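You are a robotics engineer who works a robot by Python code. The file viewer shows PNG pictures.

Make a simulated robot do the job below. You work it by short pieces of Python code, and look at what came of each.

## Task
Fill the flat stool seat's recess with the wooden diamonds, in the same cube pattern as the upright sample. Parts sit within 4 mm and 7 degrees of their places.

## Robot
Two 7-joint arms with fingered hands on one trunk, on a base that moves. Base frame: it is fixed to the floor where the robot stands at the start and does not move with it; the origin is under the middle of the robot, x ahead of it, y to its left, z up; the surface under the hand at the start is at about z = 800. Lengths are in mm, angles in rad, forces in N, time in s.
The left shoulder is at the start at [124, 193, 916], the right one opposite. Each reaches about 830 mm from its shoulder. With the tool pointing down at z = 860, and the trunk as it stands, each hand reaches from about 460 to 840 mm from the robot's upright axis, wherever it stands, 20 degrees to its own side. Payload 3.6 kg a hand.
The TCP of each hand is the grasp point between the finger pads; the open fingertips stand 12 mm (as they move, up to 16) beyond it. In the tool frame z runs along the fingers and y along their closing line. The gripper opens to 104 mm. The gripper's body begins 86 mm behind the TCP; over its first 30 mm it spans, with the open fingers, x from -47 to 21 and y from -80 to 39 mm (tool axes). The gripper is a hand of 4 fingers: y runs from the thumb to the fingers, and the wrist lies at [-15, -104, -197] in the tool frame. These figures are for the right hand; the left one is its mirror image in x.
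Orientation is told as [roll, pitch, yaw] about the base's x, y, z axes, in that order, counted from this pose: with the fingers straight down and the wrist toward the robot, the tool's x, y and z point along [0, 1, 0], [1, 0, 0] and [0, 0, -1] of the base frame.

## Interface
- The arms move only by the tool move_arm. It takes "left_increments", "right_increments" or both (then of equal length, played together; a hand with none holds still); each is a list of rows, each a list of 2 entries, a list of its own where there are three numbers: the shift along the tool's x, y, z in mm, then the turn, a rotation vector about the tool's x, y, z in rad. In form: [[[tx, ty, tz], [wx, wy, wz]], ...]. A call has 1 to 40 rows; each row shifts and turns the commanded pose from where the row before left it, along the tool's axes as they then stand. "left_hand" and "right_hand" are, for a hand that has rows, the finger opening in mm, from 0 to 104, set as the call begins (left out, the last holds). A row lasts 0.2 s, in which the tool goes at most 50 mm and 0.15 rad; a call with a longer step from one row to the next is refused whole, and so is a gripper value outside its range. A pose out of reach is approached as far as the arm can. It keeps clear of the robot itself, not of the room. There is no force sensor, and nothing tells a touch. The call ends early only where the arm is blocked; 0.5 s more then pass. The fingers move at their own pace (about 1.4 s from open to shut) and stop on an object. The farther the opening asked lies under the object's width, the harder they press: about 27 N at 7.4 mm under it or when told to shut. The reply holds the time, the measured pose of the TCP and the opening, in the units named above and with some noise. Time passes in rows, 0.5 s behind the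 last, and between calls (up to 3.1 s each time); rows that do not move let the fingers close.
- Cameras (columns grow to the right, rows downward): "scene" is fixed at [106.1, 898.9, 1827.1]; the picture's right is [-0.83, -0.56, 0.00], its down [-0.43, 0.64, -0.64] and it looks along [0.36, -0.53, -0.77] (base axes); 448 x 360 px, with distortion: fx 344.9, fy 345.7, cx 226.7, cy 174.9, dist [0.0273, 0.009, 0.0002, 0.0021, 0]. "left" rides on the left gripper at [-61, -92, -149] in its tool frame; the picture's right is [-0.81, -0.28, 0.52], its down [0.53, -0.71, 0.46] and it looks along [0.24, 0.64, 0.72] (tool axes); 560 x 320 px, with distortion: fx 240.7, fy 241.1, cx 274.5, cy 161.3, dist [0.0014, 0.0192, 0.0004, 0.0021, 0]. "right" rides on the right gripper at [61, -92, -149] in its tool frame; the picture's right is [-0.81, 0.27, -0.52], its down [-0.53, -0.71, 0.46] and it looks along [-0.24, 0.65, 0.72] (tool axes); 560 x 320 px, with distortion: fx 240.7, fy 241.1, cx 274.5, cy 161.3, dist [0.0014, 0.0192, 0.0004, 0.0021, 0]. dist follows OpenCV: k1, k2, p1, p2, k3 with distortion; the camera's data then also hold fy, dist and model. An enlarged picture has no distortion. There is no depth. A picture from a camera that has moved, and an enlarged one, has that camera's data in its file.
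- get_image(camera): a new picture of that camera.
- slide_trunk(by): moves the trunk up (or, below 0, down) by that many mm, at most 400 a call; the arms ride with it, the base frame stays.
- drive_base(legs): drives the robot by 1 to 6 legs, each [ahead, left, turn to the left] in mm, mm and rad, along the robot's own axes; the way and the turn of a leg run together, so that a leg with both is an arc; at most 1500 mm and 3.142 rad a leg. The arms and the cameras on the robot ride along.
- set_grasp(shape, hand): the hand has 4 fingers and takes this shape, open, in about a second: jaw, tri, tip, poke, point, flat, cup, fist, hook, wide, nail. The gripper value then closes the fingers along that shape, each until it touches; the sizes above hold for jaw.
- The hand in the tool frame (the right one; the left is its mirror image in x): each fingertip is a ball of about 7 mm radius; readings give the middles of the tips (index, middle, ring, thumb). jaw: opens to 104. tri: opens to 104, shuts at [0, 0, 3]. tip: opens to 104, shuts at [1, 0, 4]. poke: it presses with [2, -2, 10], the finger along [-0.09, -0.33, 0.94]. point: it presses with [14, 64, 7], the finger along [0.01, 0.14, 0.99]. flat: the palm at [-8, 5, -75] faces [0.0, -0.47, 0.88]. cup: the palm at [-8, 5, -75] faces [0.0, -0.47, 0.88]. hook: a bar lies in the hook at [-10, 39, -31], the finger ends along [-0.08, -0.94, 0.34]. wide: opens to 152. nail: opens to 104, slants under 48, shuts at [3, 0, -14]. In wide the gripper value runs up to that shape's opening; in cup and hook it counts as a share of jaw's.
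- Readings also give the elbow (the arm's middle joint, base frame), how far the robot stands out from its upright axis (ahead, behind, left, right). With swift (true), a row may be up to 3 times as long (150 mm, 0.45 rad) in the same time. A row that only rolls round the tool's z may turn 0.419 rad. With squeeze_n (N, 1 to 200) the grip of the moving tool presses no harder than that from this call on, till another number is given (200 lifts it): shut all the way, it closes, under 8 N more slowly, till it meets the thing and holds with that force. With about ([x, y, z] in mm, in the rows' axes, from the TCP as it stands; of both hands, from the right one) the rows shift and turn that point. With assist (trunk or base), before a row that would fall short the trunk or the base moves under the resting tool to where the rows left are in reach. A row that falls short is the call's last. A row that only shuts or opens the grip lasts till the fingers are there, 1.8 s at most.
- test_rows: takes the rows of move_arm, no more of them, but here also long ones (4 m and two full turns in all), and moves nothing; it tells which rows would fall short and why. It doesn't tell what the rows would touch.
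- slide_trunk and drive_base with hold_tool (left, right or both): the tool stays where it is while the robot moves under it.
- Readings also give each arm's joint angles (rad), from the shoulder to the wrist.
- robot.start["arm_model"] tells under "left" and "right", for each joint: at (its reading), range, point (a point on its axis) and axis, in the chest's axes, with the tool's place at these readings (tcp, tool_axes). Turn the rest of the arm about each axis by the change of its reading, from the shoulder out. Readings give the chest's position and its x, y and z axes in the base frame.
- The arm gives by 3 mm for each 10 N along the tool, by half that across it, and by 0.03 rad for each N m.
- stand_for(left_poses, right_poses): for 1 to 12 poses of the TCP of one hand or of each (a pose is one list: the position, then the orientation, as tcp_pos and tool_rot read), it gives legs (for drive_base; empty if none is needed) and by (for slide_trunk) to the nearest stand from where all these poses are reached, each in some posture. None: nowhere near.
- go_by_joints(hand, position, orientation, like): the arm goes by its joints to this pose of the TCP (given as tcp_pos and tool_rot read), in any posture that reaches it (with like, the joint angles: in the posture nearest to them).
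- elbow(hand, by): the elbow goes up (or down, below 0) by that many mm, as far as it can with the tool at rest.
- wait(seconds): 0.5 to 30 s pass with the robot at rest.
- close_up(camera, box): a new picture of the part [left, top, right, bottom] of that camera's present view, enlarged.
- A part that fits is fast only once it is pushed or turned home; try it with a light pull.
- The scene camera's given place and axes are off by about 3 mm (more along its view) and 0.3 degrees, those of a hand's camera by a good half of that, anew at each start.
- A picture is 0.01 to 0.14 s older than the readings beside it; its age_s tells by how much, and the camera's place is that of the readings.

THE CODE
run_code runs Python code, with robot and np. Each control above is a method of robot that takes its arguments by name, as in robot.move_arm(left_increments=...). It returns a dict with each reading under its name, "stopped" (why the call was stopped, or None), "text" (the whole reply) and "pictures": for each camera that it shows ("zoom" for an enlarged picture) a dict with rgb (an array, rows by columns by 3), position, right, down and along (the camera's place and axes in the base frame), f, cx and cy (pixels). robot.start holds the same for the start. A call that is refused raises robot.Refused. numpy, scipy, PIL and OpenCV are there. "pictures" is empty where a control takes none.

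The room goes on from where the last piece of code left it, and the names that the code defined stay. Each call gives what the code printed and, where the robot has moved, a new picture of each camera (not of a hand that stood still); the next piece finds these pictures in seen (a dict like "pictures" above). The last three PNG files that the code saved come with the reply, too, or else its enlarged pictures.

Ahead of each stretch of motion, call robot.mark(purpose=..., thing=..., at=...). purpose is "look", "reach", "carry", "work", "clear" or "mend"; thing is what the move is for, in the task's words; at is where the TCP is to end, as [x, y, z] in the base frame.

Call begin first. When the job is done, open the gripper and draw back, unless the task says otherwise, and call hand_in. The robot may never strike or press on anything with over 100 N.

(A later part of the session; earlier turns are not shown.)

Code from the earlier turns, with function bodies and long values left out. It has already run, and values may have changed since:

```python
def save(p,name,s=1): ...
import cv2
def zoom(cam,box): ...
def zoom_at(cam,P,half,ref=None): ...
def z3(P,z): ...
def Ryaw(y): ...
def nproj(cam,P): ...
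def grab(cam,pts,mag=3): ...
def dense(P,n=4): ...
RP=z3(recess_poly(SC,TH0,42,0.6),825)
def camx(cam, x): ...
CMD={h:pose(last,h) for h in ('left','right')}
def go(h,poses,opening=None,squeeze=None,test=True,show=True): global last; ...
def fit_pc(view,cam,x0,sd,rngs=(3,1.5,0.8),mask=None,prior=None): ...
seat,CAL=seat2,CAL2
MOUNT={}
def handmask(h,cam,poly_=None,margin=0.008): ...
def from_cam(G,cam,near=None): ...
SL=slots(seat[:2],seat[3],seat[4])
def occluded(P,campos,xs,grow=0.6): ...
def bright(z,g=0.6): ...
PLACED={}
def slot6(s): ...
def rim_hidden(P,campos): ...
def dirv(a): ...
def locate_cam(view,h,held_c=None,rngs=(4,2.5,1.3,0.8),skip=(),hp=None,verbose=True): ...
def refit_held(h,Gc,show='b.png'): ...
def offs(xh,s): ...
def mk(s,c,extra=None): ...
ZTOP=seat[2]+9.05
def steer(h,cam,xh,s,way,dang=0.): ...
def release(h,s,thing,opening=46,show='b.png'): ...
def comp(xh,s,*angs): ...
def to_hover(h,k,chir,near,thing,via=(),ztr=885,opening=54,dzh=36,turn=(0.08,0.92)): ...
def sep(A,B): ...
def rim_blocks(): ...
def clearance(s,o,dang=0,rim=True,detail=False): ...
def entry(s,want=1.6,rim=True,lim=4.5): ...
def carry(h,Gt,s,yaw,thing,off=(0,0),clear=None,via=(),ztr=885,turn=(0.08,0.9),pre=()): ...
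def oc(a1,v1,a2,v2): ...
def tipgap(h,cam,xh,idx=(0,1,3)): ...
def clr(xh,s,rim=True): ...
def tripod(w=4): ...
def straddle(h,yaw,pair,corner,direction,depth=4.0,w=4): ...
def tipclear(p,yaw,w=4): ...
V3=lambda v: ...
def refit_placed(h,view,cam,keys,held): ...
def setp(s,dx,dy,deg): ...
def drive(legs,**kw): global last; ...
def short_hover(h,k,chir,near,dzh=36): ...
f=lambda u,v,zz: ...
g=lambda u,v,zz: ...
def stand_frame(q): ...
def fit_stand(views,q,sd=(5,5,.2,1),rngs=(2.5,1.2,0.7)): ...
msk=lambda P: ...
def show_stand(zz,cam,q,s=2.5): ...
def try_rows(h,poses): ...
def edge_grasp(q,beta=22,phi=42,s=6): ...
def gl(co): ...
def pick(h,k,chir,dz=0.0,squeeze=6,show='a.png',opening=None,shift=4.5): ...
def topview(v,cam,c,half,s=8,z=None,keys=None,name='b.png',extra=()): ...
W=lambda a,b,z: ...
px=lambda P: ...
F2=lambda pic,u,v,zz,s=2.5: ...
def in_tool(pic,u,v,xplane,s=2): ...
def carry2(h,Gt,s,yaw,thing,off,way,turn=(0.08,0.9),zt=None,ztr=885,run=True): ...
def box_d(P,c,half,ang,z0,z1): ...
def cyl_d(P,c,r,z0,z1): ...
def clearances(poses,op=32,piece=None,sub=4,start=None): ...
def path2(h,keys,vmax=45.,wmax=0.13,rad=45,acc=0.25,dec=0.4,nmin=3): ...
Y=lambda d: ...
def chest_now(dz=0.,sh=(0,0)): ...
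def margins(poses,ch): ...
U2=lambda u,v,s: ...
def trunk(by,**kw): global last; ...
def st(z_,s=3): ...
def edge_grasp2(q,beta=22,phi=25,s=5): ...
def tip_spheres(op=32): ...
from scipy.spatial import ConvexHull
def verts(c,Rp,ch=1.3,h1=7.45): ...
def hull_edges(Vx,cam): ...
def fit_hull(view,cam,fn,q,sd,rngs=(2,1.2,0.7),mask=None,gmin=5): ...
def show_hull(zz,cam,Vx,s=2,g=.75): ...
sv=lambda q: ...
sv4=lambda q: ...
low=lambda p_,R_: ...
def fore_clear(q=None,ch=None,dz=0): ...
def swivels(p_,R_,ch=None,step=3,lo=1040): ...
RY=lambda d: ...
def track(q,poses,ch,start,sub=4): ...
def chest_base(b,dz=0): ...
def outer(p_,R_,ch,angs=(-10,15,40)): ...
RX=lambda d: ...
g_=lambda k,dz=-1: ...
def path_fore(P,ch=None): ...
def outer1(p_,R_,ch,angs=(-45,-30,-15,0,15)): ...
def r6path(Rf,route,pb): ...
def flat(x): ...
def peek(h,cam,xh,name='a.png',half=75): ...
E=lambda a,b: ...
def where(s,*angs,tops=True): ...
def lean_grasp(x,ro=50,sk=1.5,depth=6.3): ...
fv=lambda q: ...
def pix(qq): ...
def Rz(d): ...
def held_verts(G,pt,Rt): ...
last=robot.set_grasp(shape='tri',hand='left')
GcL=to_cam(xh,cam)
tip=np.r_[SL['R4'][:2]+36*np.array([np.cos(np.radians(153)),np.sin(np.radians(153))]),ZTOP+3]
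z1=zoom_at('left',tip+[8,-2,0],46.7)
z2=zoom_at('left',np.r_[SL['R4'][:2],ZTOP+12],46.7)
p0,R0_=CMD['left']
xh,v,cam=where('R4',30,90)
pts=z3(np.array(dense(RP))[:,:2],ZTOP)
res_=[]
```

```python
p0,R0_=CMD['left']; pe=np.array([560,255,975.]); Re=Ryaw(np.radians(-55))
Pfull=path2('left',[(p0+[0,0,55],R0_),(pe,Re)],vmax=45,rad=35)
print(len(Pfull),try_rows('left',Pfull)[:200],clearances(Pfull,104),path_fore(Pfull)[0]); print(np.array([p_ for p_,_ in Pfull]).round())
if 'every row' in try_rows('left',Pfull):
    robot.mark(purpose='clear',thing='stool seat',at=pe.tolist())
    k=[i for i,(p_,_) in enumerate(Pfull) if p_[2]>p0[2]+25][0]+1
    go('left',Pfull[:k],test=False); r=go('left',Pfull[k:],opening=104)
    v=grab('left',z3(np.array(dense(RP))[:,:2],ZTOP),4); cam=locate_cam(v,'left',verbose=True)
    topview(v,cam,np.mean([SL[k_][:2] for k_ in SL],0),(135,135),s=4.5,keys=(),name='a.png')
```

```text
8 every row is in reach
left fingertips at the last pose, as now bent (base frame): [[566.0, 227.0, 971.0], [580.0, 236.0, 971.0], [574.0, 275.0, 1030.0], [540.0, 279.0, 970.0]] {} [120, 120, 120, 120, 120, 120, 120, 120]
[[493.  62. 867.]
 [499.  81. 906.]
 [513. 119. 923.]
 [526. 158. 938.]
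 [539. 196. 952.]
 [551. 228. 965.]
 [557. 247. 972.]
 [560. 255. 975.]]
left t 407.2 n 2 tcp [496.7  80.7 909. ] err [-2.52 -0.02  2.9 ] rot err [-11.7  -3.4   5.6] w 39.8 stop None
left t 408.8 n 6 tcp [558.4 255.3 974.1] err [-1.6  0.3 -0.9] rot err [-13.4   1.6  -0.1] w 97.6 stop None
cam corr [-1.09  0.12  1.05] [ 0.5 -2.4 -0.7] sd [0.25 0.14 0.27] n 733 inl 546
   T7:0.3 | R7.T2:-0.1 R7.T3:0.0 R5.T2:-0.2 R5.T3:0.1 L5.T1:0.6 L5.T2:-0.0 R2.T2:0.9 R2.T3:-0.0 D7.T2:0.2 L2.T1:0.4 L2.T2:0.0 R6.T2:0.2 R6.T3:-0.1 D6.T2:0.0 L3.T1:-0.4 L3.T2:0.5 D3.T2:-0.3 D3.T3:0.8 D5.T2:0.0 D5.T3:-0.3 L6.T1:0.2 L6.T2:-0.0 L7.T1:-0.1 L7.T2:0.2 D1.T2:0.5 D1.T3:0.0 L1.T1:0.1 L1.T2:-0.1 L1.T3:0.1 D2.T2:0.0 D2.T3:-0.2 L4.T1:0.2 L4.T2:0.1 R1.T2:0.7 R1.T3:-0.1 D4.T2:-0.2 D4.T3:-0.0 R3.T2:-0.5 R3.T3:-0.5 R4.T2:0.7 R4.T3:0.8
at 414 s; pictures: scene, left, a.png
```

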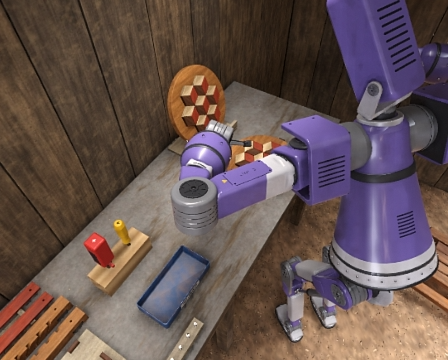

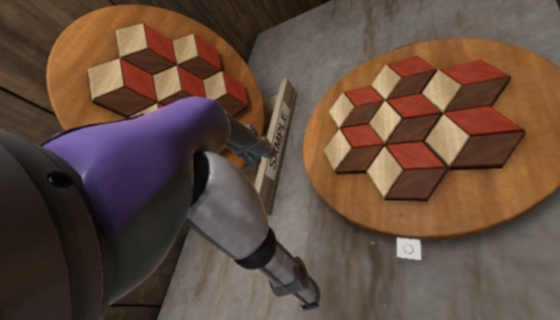

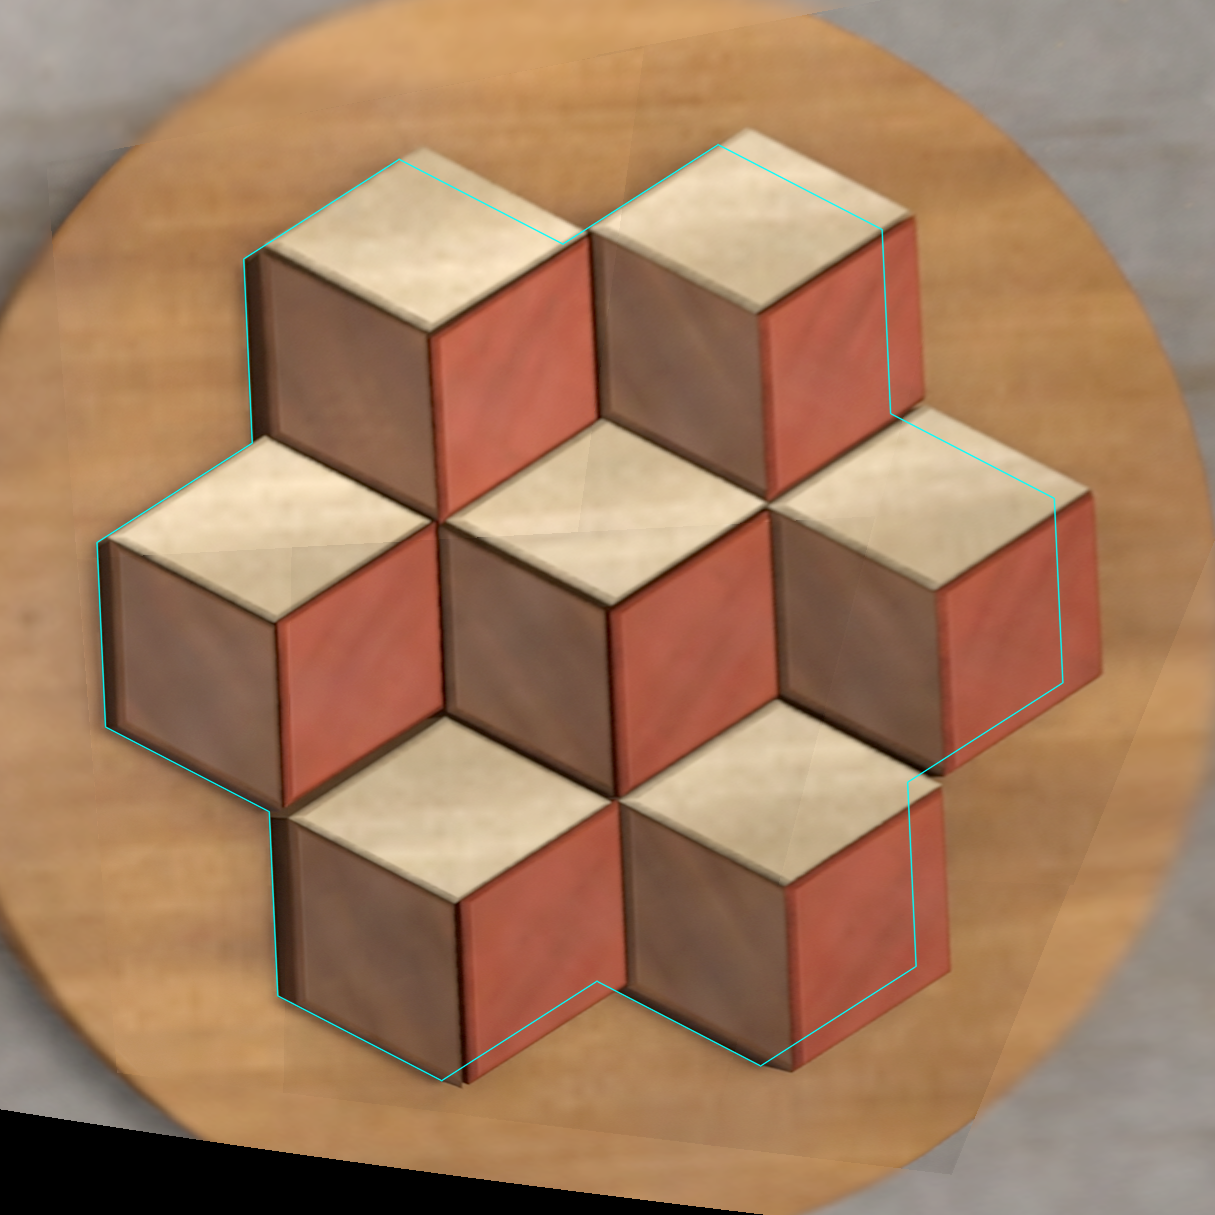

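```python
out={}
for s in PLACED:
    oth=[q_ for k_,q_ in PLACED.items() if k_!=s]
    mask=lambda P:~occluded(P,cam[0],oth,0.0)&~rim_hidden(P,cam[0])
    x_,info,sd,M=fit_pc(v,cam,PLACED[s],[1,1,.02,.02,.001,.001],mask=mask,rngs=(1.5,0.9)); x0_=slot6(s)
    out[s]=((x_-x0_)[:2].round(1).tolist(),round(float(np.degrees(x_[3]-x0_[3])),1))
print(out)
z=zoom('left',[310,40,545,215]); save(cv2.resize(bright(z,0.8),None,fx=2.2,fy=2.2,interpolation=cv2.INTER_CUBIC),'a.png')
z2=zoom('scene',[150,55,290,170]); save(cv2.resize(bright(z2,0.8),None,fx=2.2,fy=2.2,interpolation=cv2.INTER_CUBIC),'b.png')
s0=robot.start['pictures']['scene']['rgb']; s1=robot.get_image(camera='scene')['pictures']['scene']['rgb']
save(cv2.resize(np.hstack([s0,s1]),None,fx=2,fy=2,interpolation=cv2.INTER_CUBIC),'c.png')
```

```text
{'R7': ([-0.3, -0.3], -0.1), 'R5': ([0.7, -0.4], 0.3), 'L5': ([0.1, -0.4], 0.4), 'R2': ([0.2, -0.3], 0.4), 'D7': ([-0.2, -0.5], -0.2), 'L2': ([0.3, -0.2], 0.2), 'R6': ([0.1, -0.9], -0.1), 'D6': ([0.2, -0.1], 0.1), 'L3': ([-0.2, 0.8], 0.1), 'D3': ([-0.3, 0.5], -0.3), 'D5': ([0.7, -0.5], 0.4), 'L6': ([-1.2, -0.1], 0.2), 'L7': ([-0.7, -0.7], 0.3), 'D1': ([0.4, -0.1], -0.2), 'L1': ([-0.4, -0.4], -0.7), 'D2': ([0.7, -0.5], 0.2), 'L4': ([0.3, -1.5], 0.3), 'R1': ([-0.9, -0.3], 0.4), 'D4': ([-0.8, -0.2], 0.2), 'R3': ([0.3, 0.4], -0.4), 'R4': ([-0.1, -0.9], 0.1)}
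at 419 s; pictures: a.png, b.png, c.png
```

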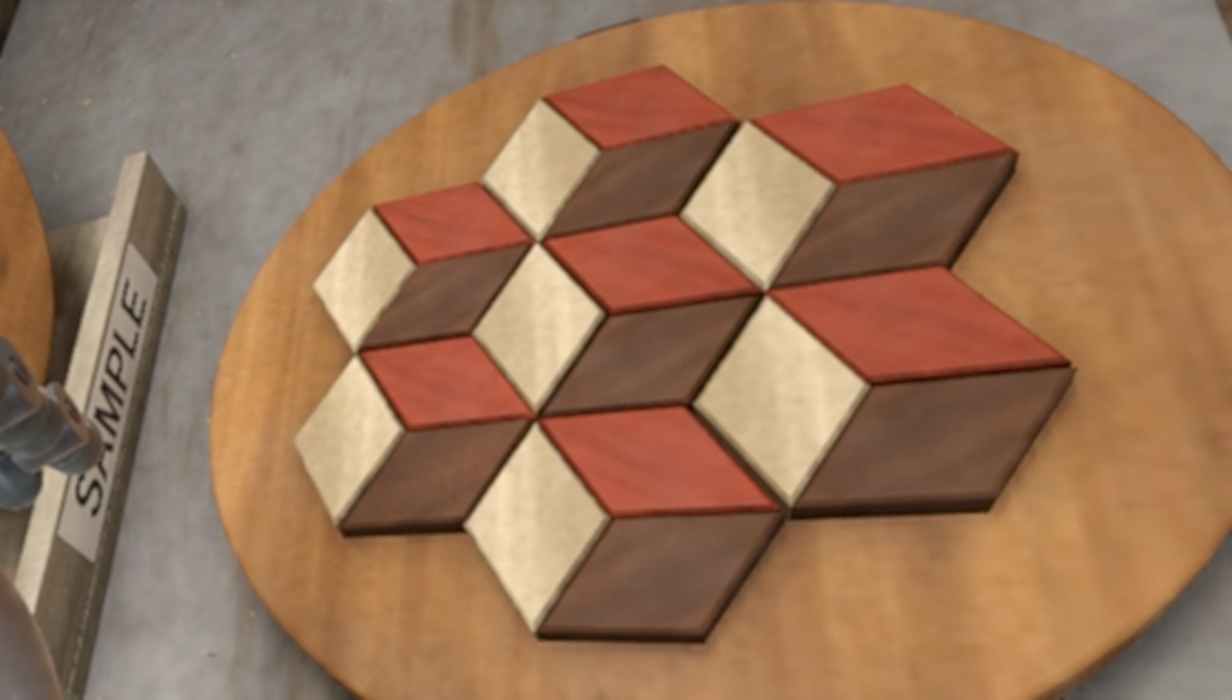

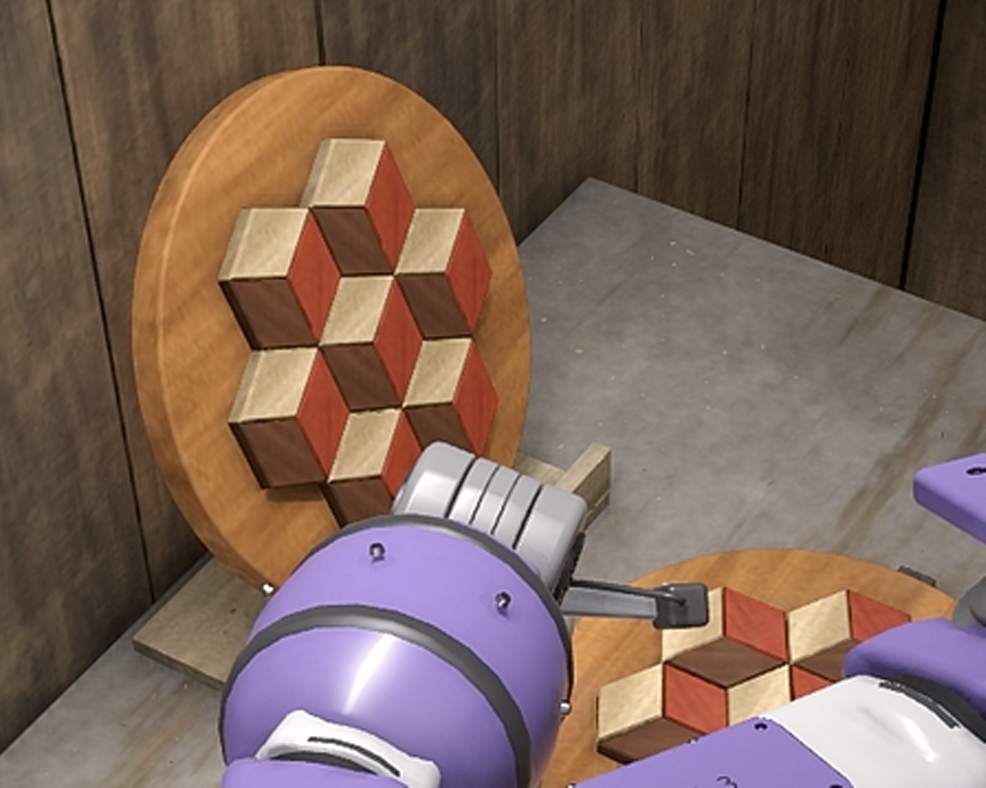

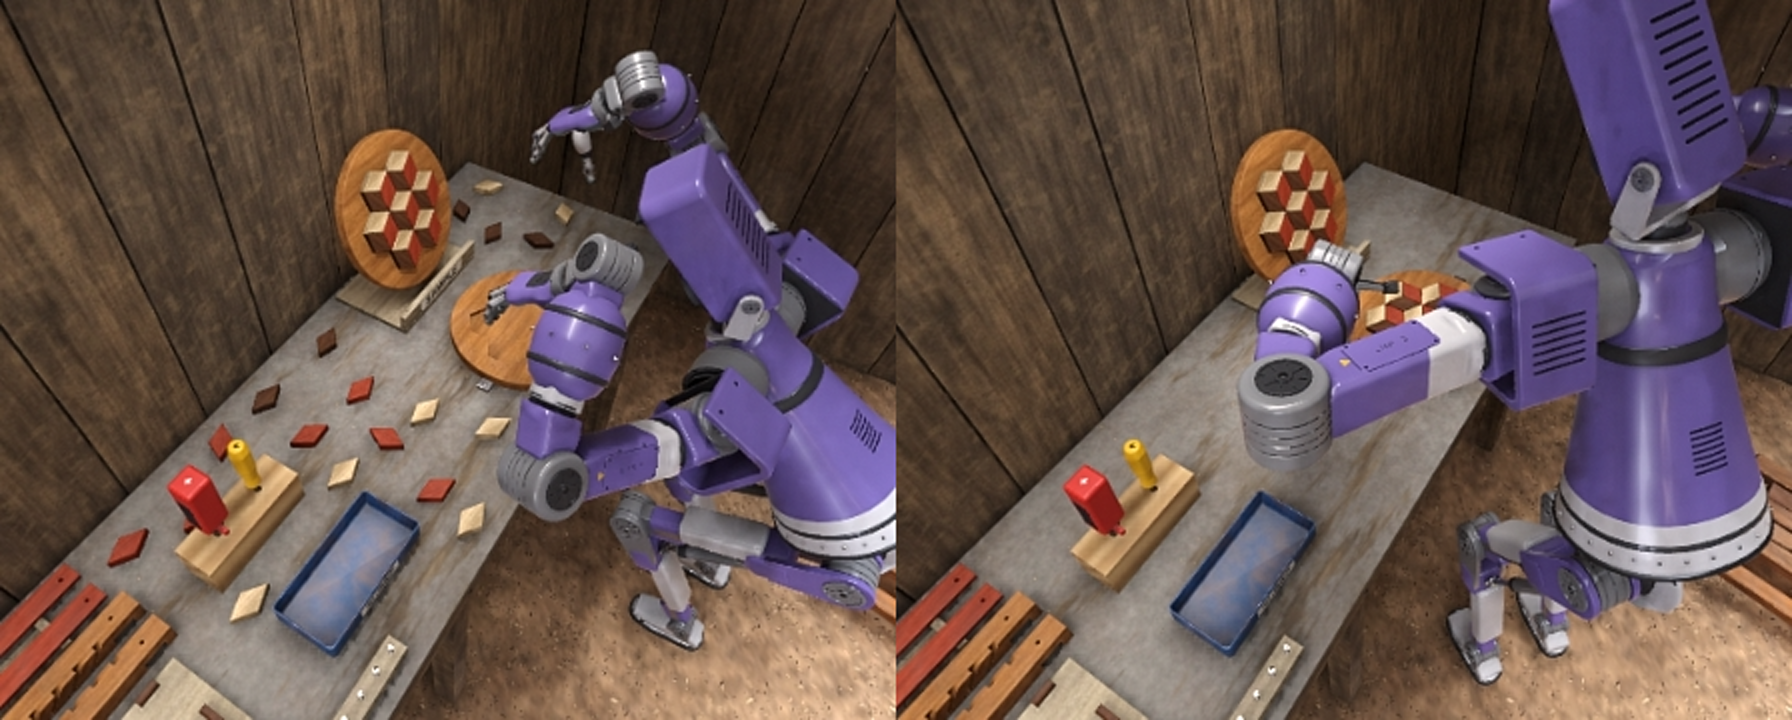

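```python
robot.mark(purpose='clear',thing='stool seat',at=[float(a) for a in last['right_tcp_pos']])
r=robot.move_arm(right_increments=[[[0,0,0],[0,0,0]]],right_hand=80); last=r
print(r['right_tcp_pos'],r['right_width'],r['left_tcp_pos'],r['left_width'],r['stopped'])
z=zoom('left',[310,40,545,215]); save(cv2.resize(bright(z,0.8),None,fx=1.6,fy=1.6,interpolation=cv2.INTER_CUBIC),'a.png')
```

```text
[273.1, -292.5, 1028.6] 79.4 [558.5, 254.8, 974.2] 97.6 None
at 422 s; pictures: scene, right, a.png
```

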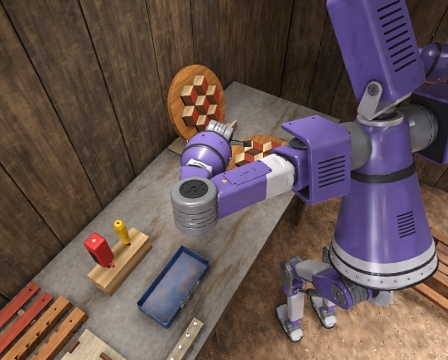

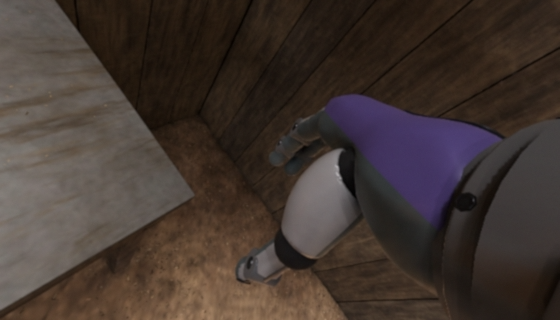

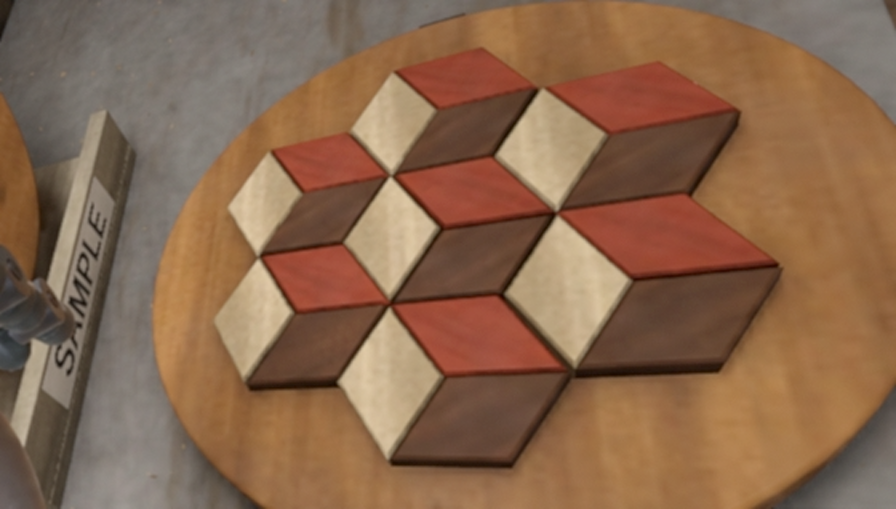

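Request:
hand_in()

```text
Handed in.
```

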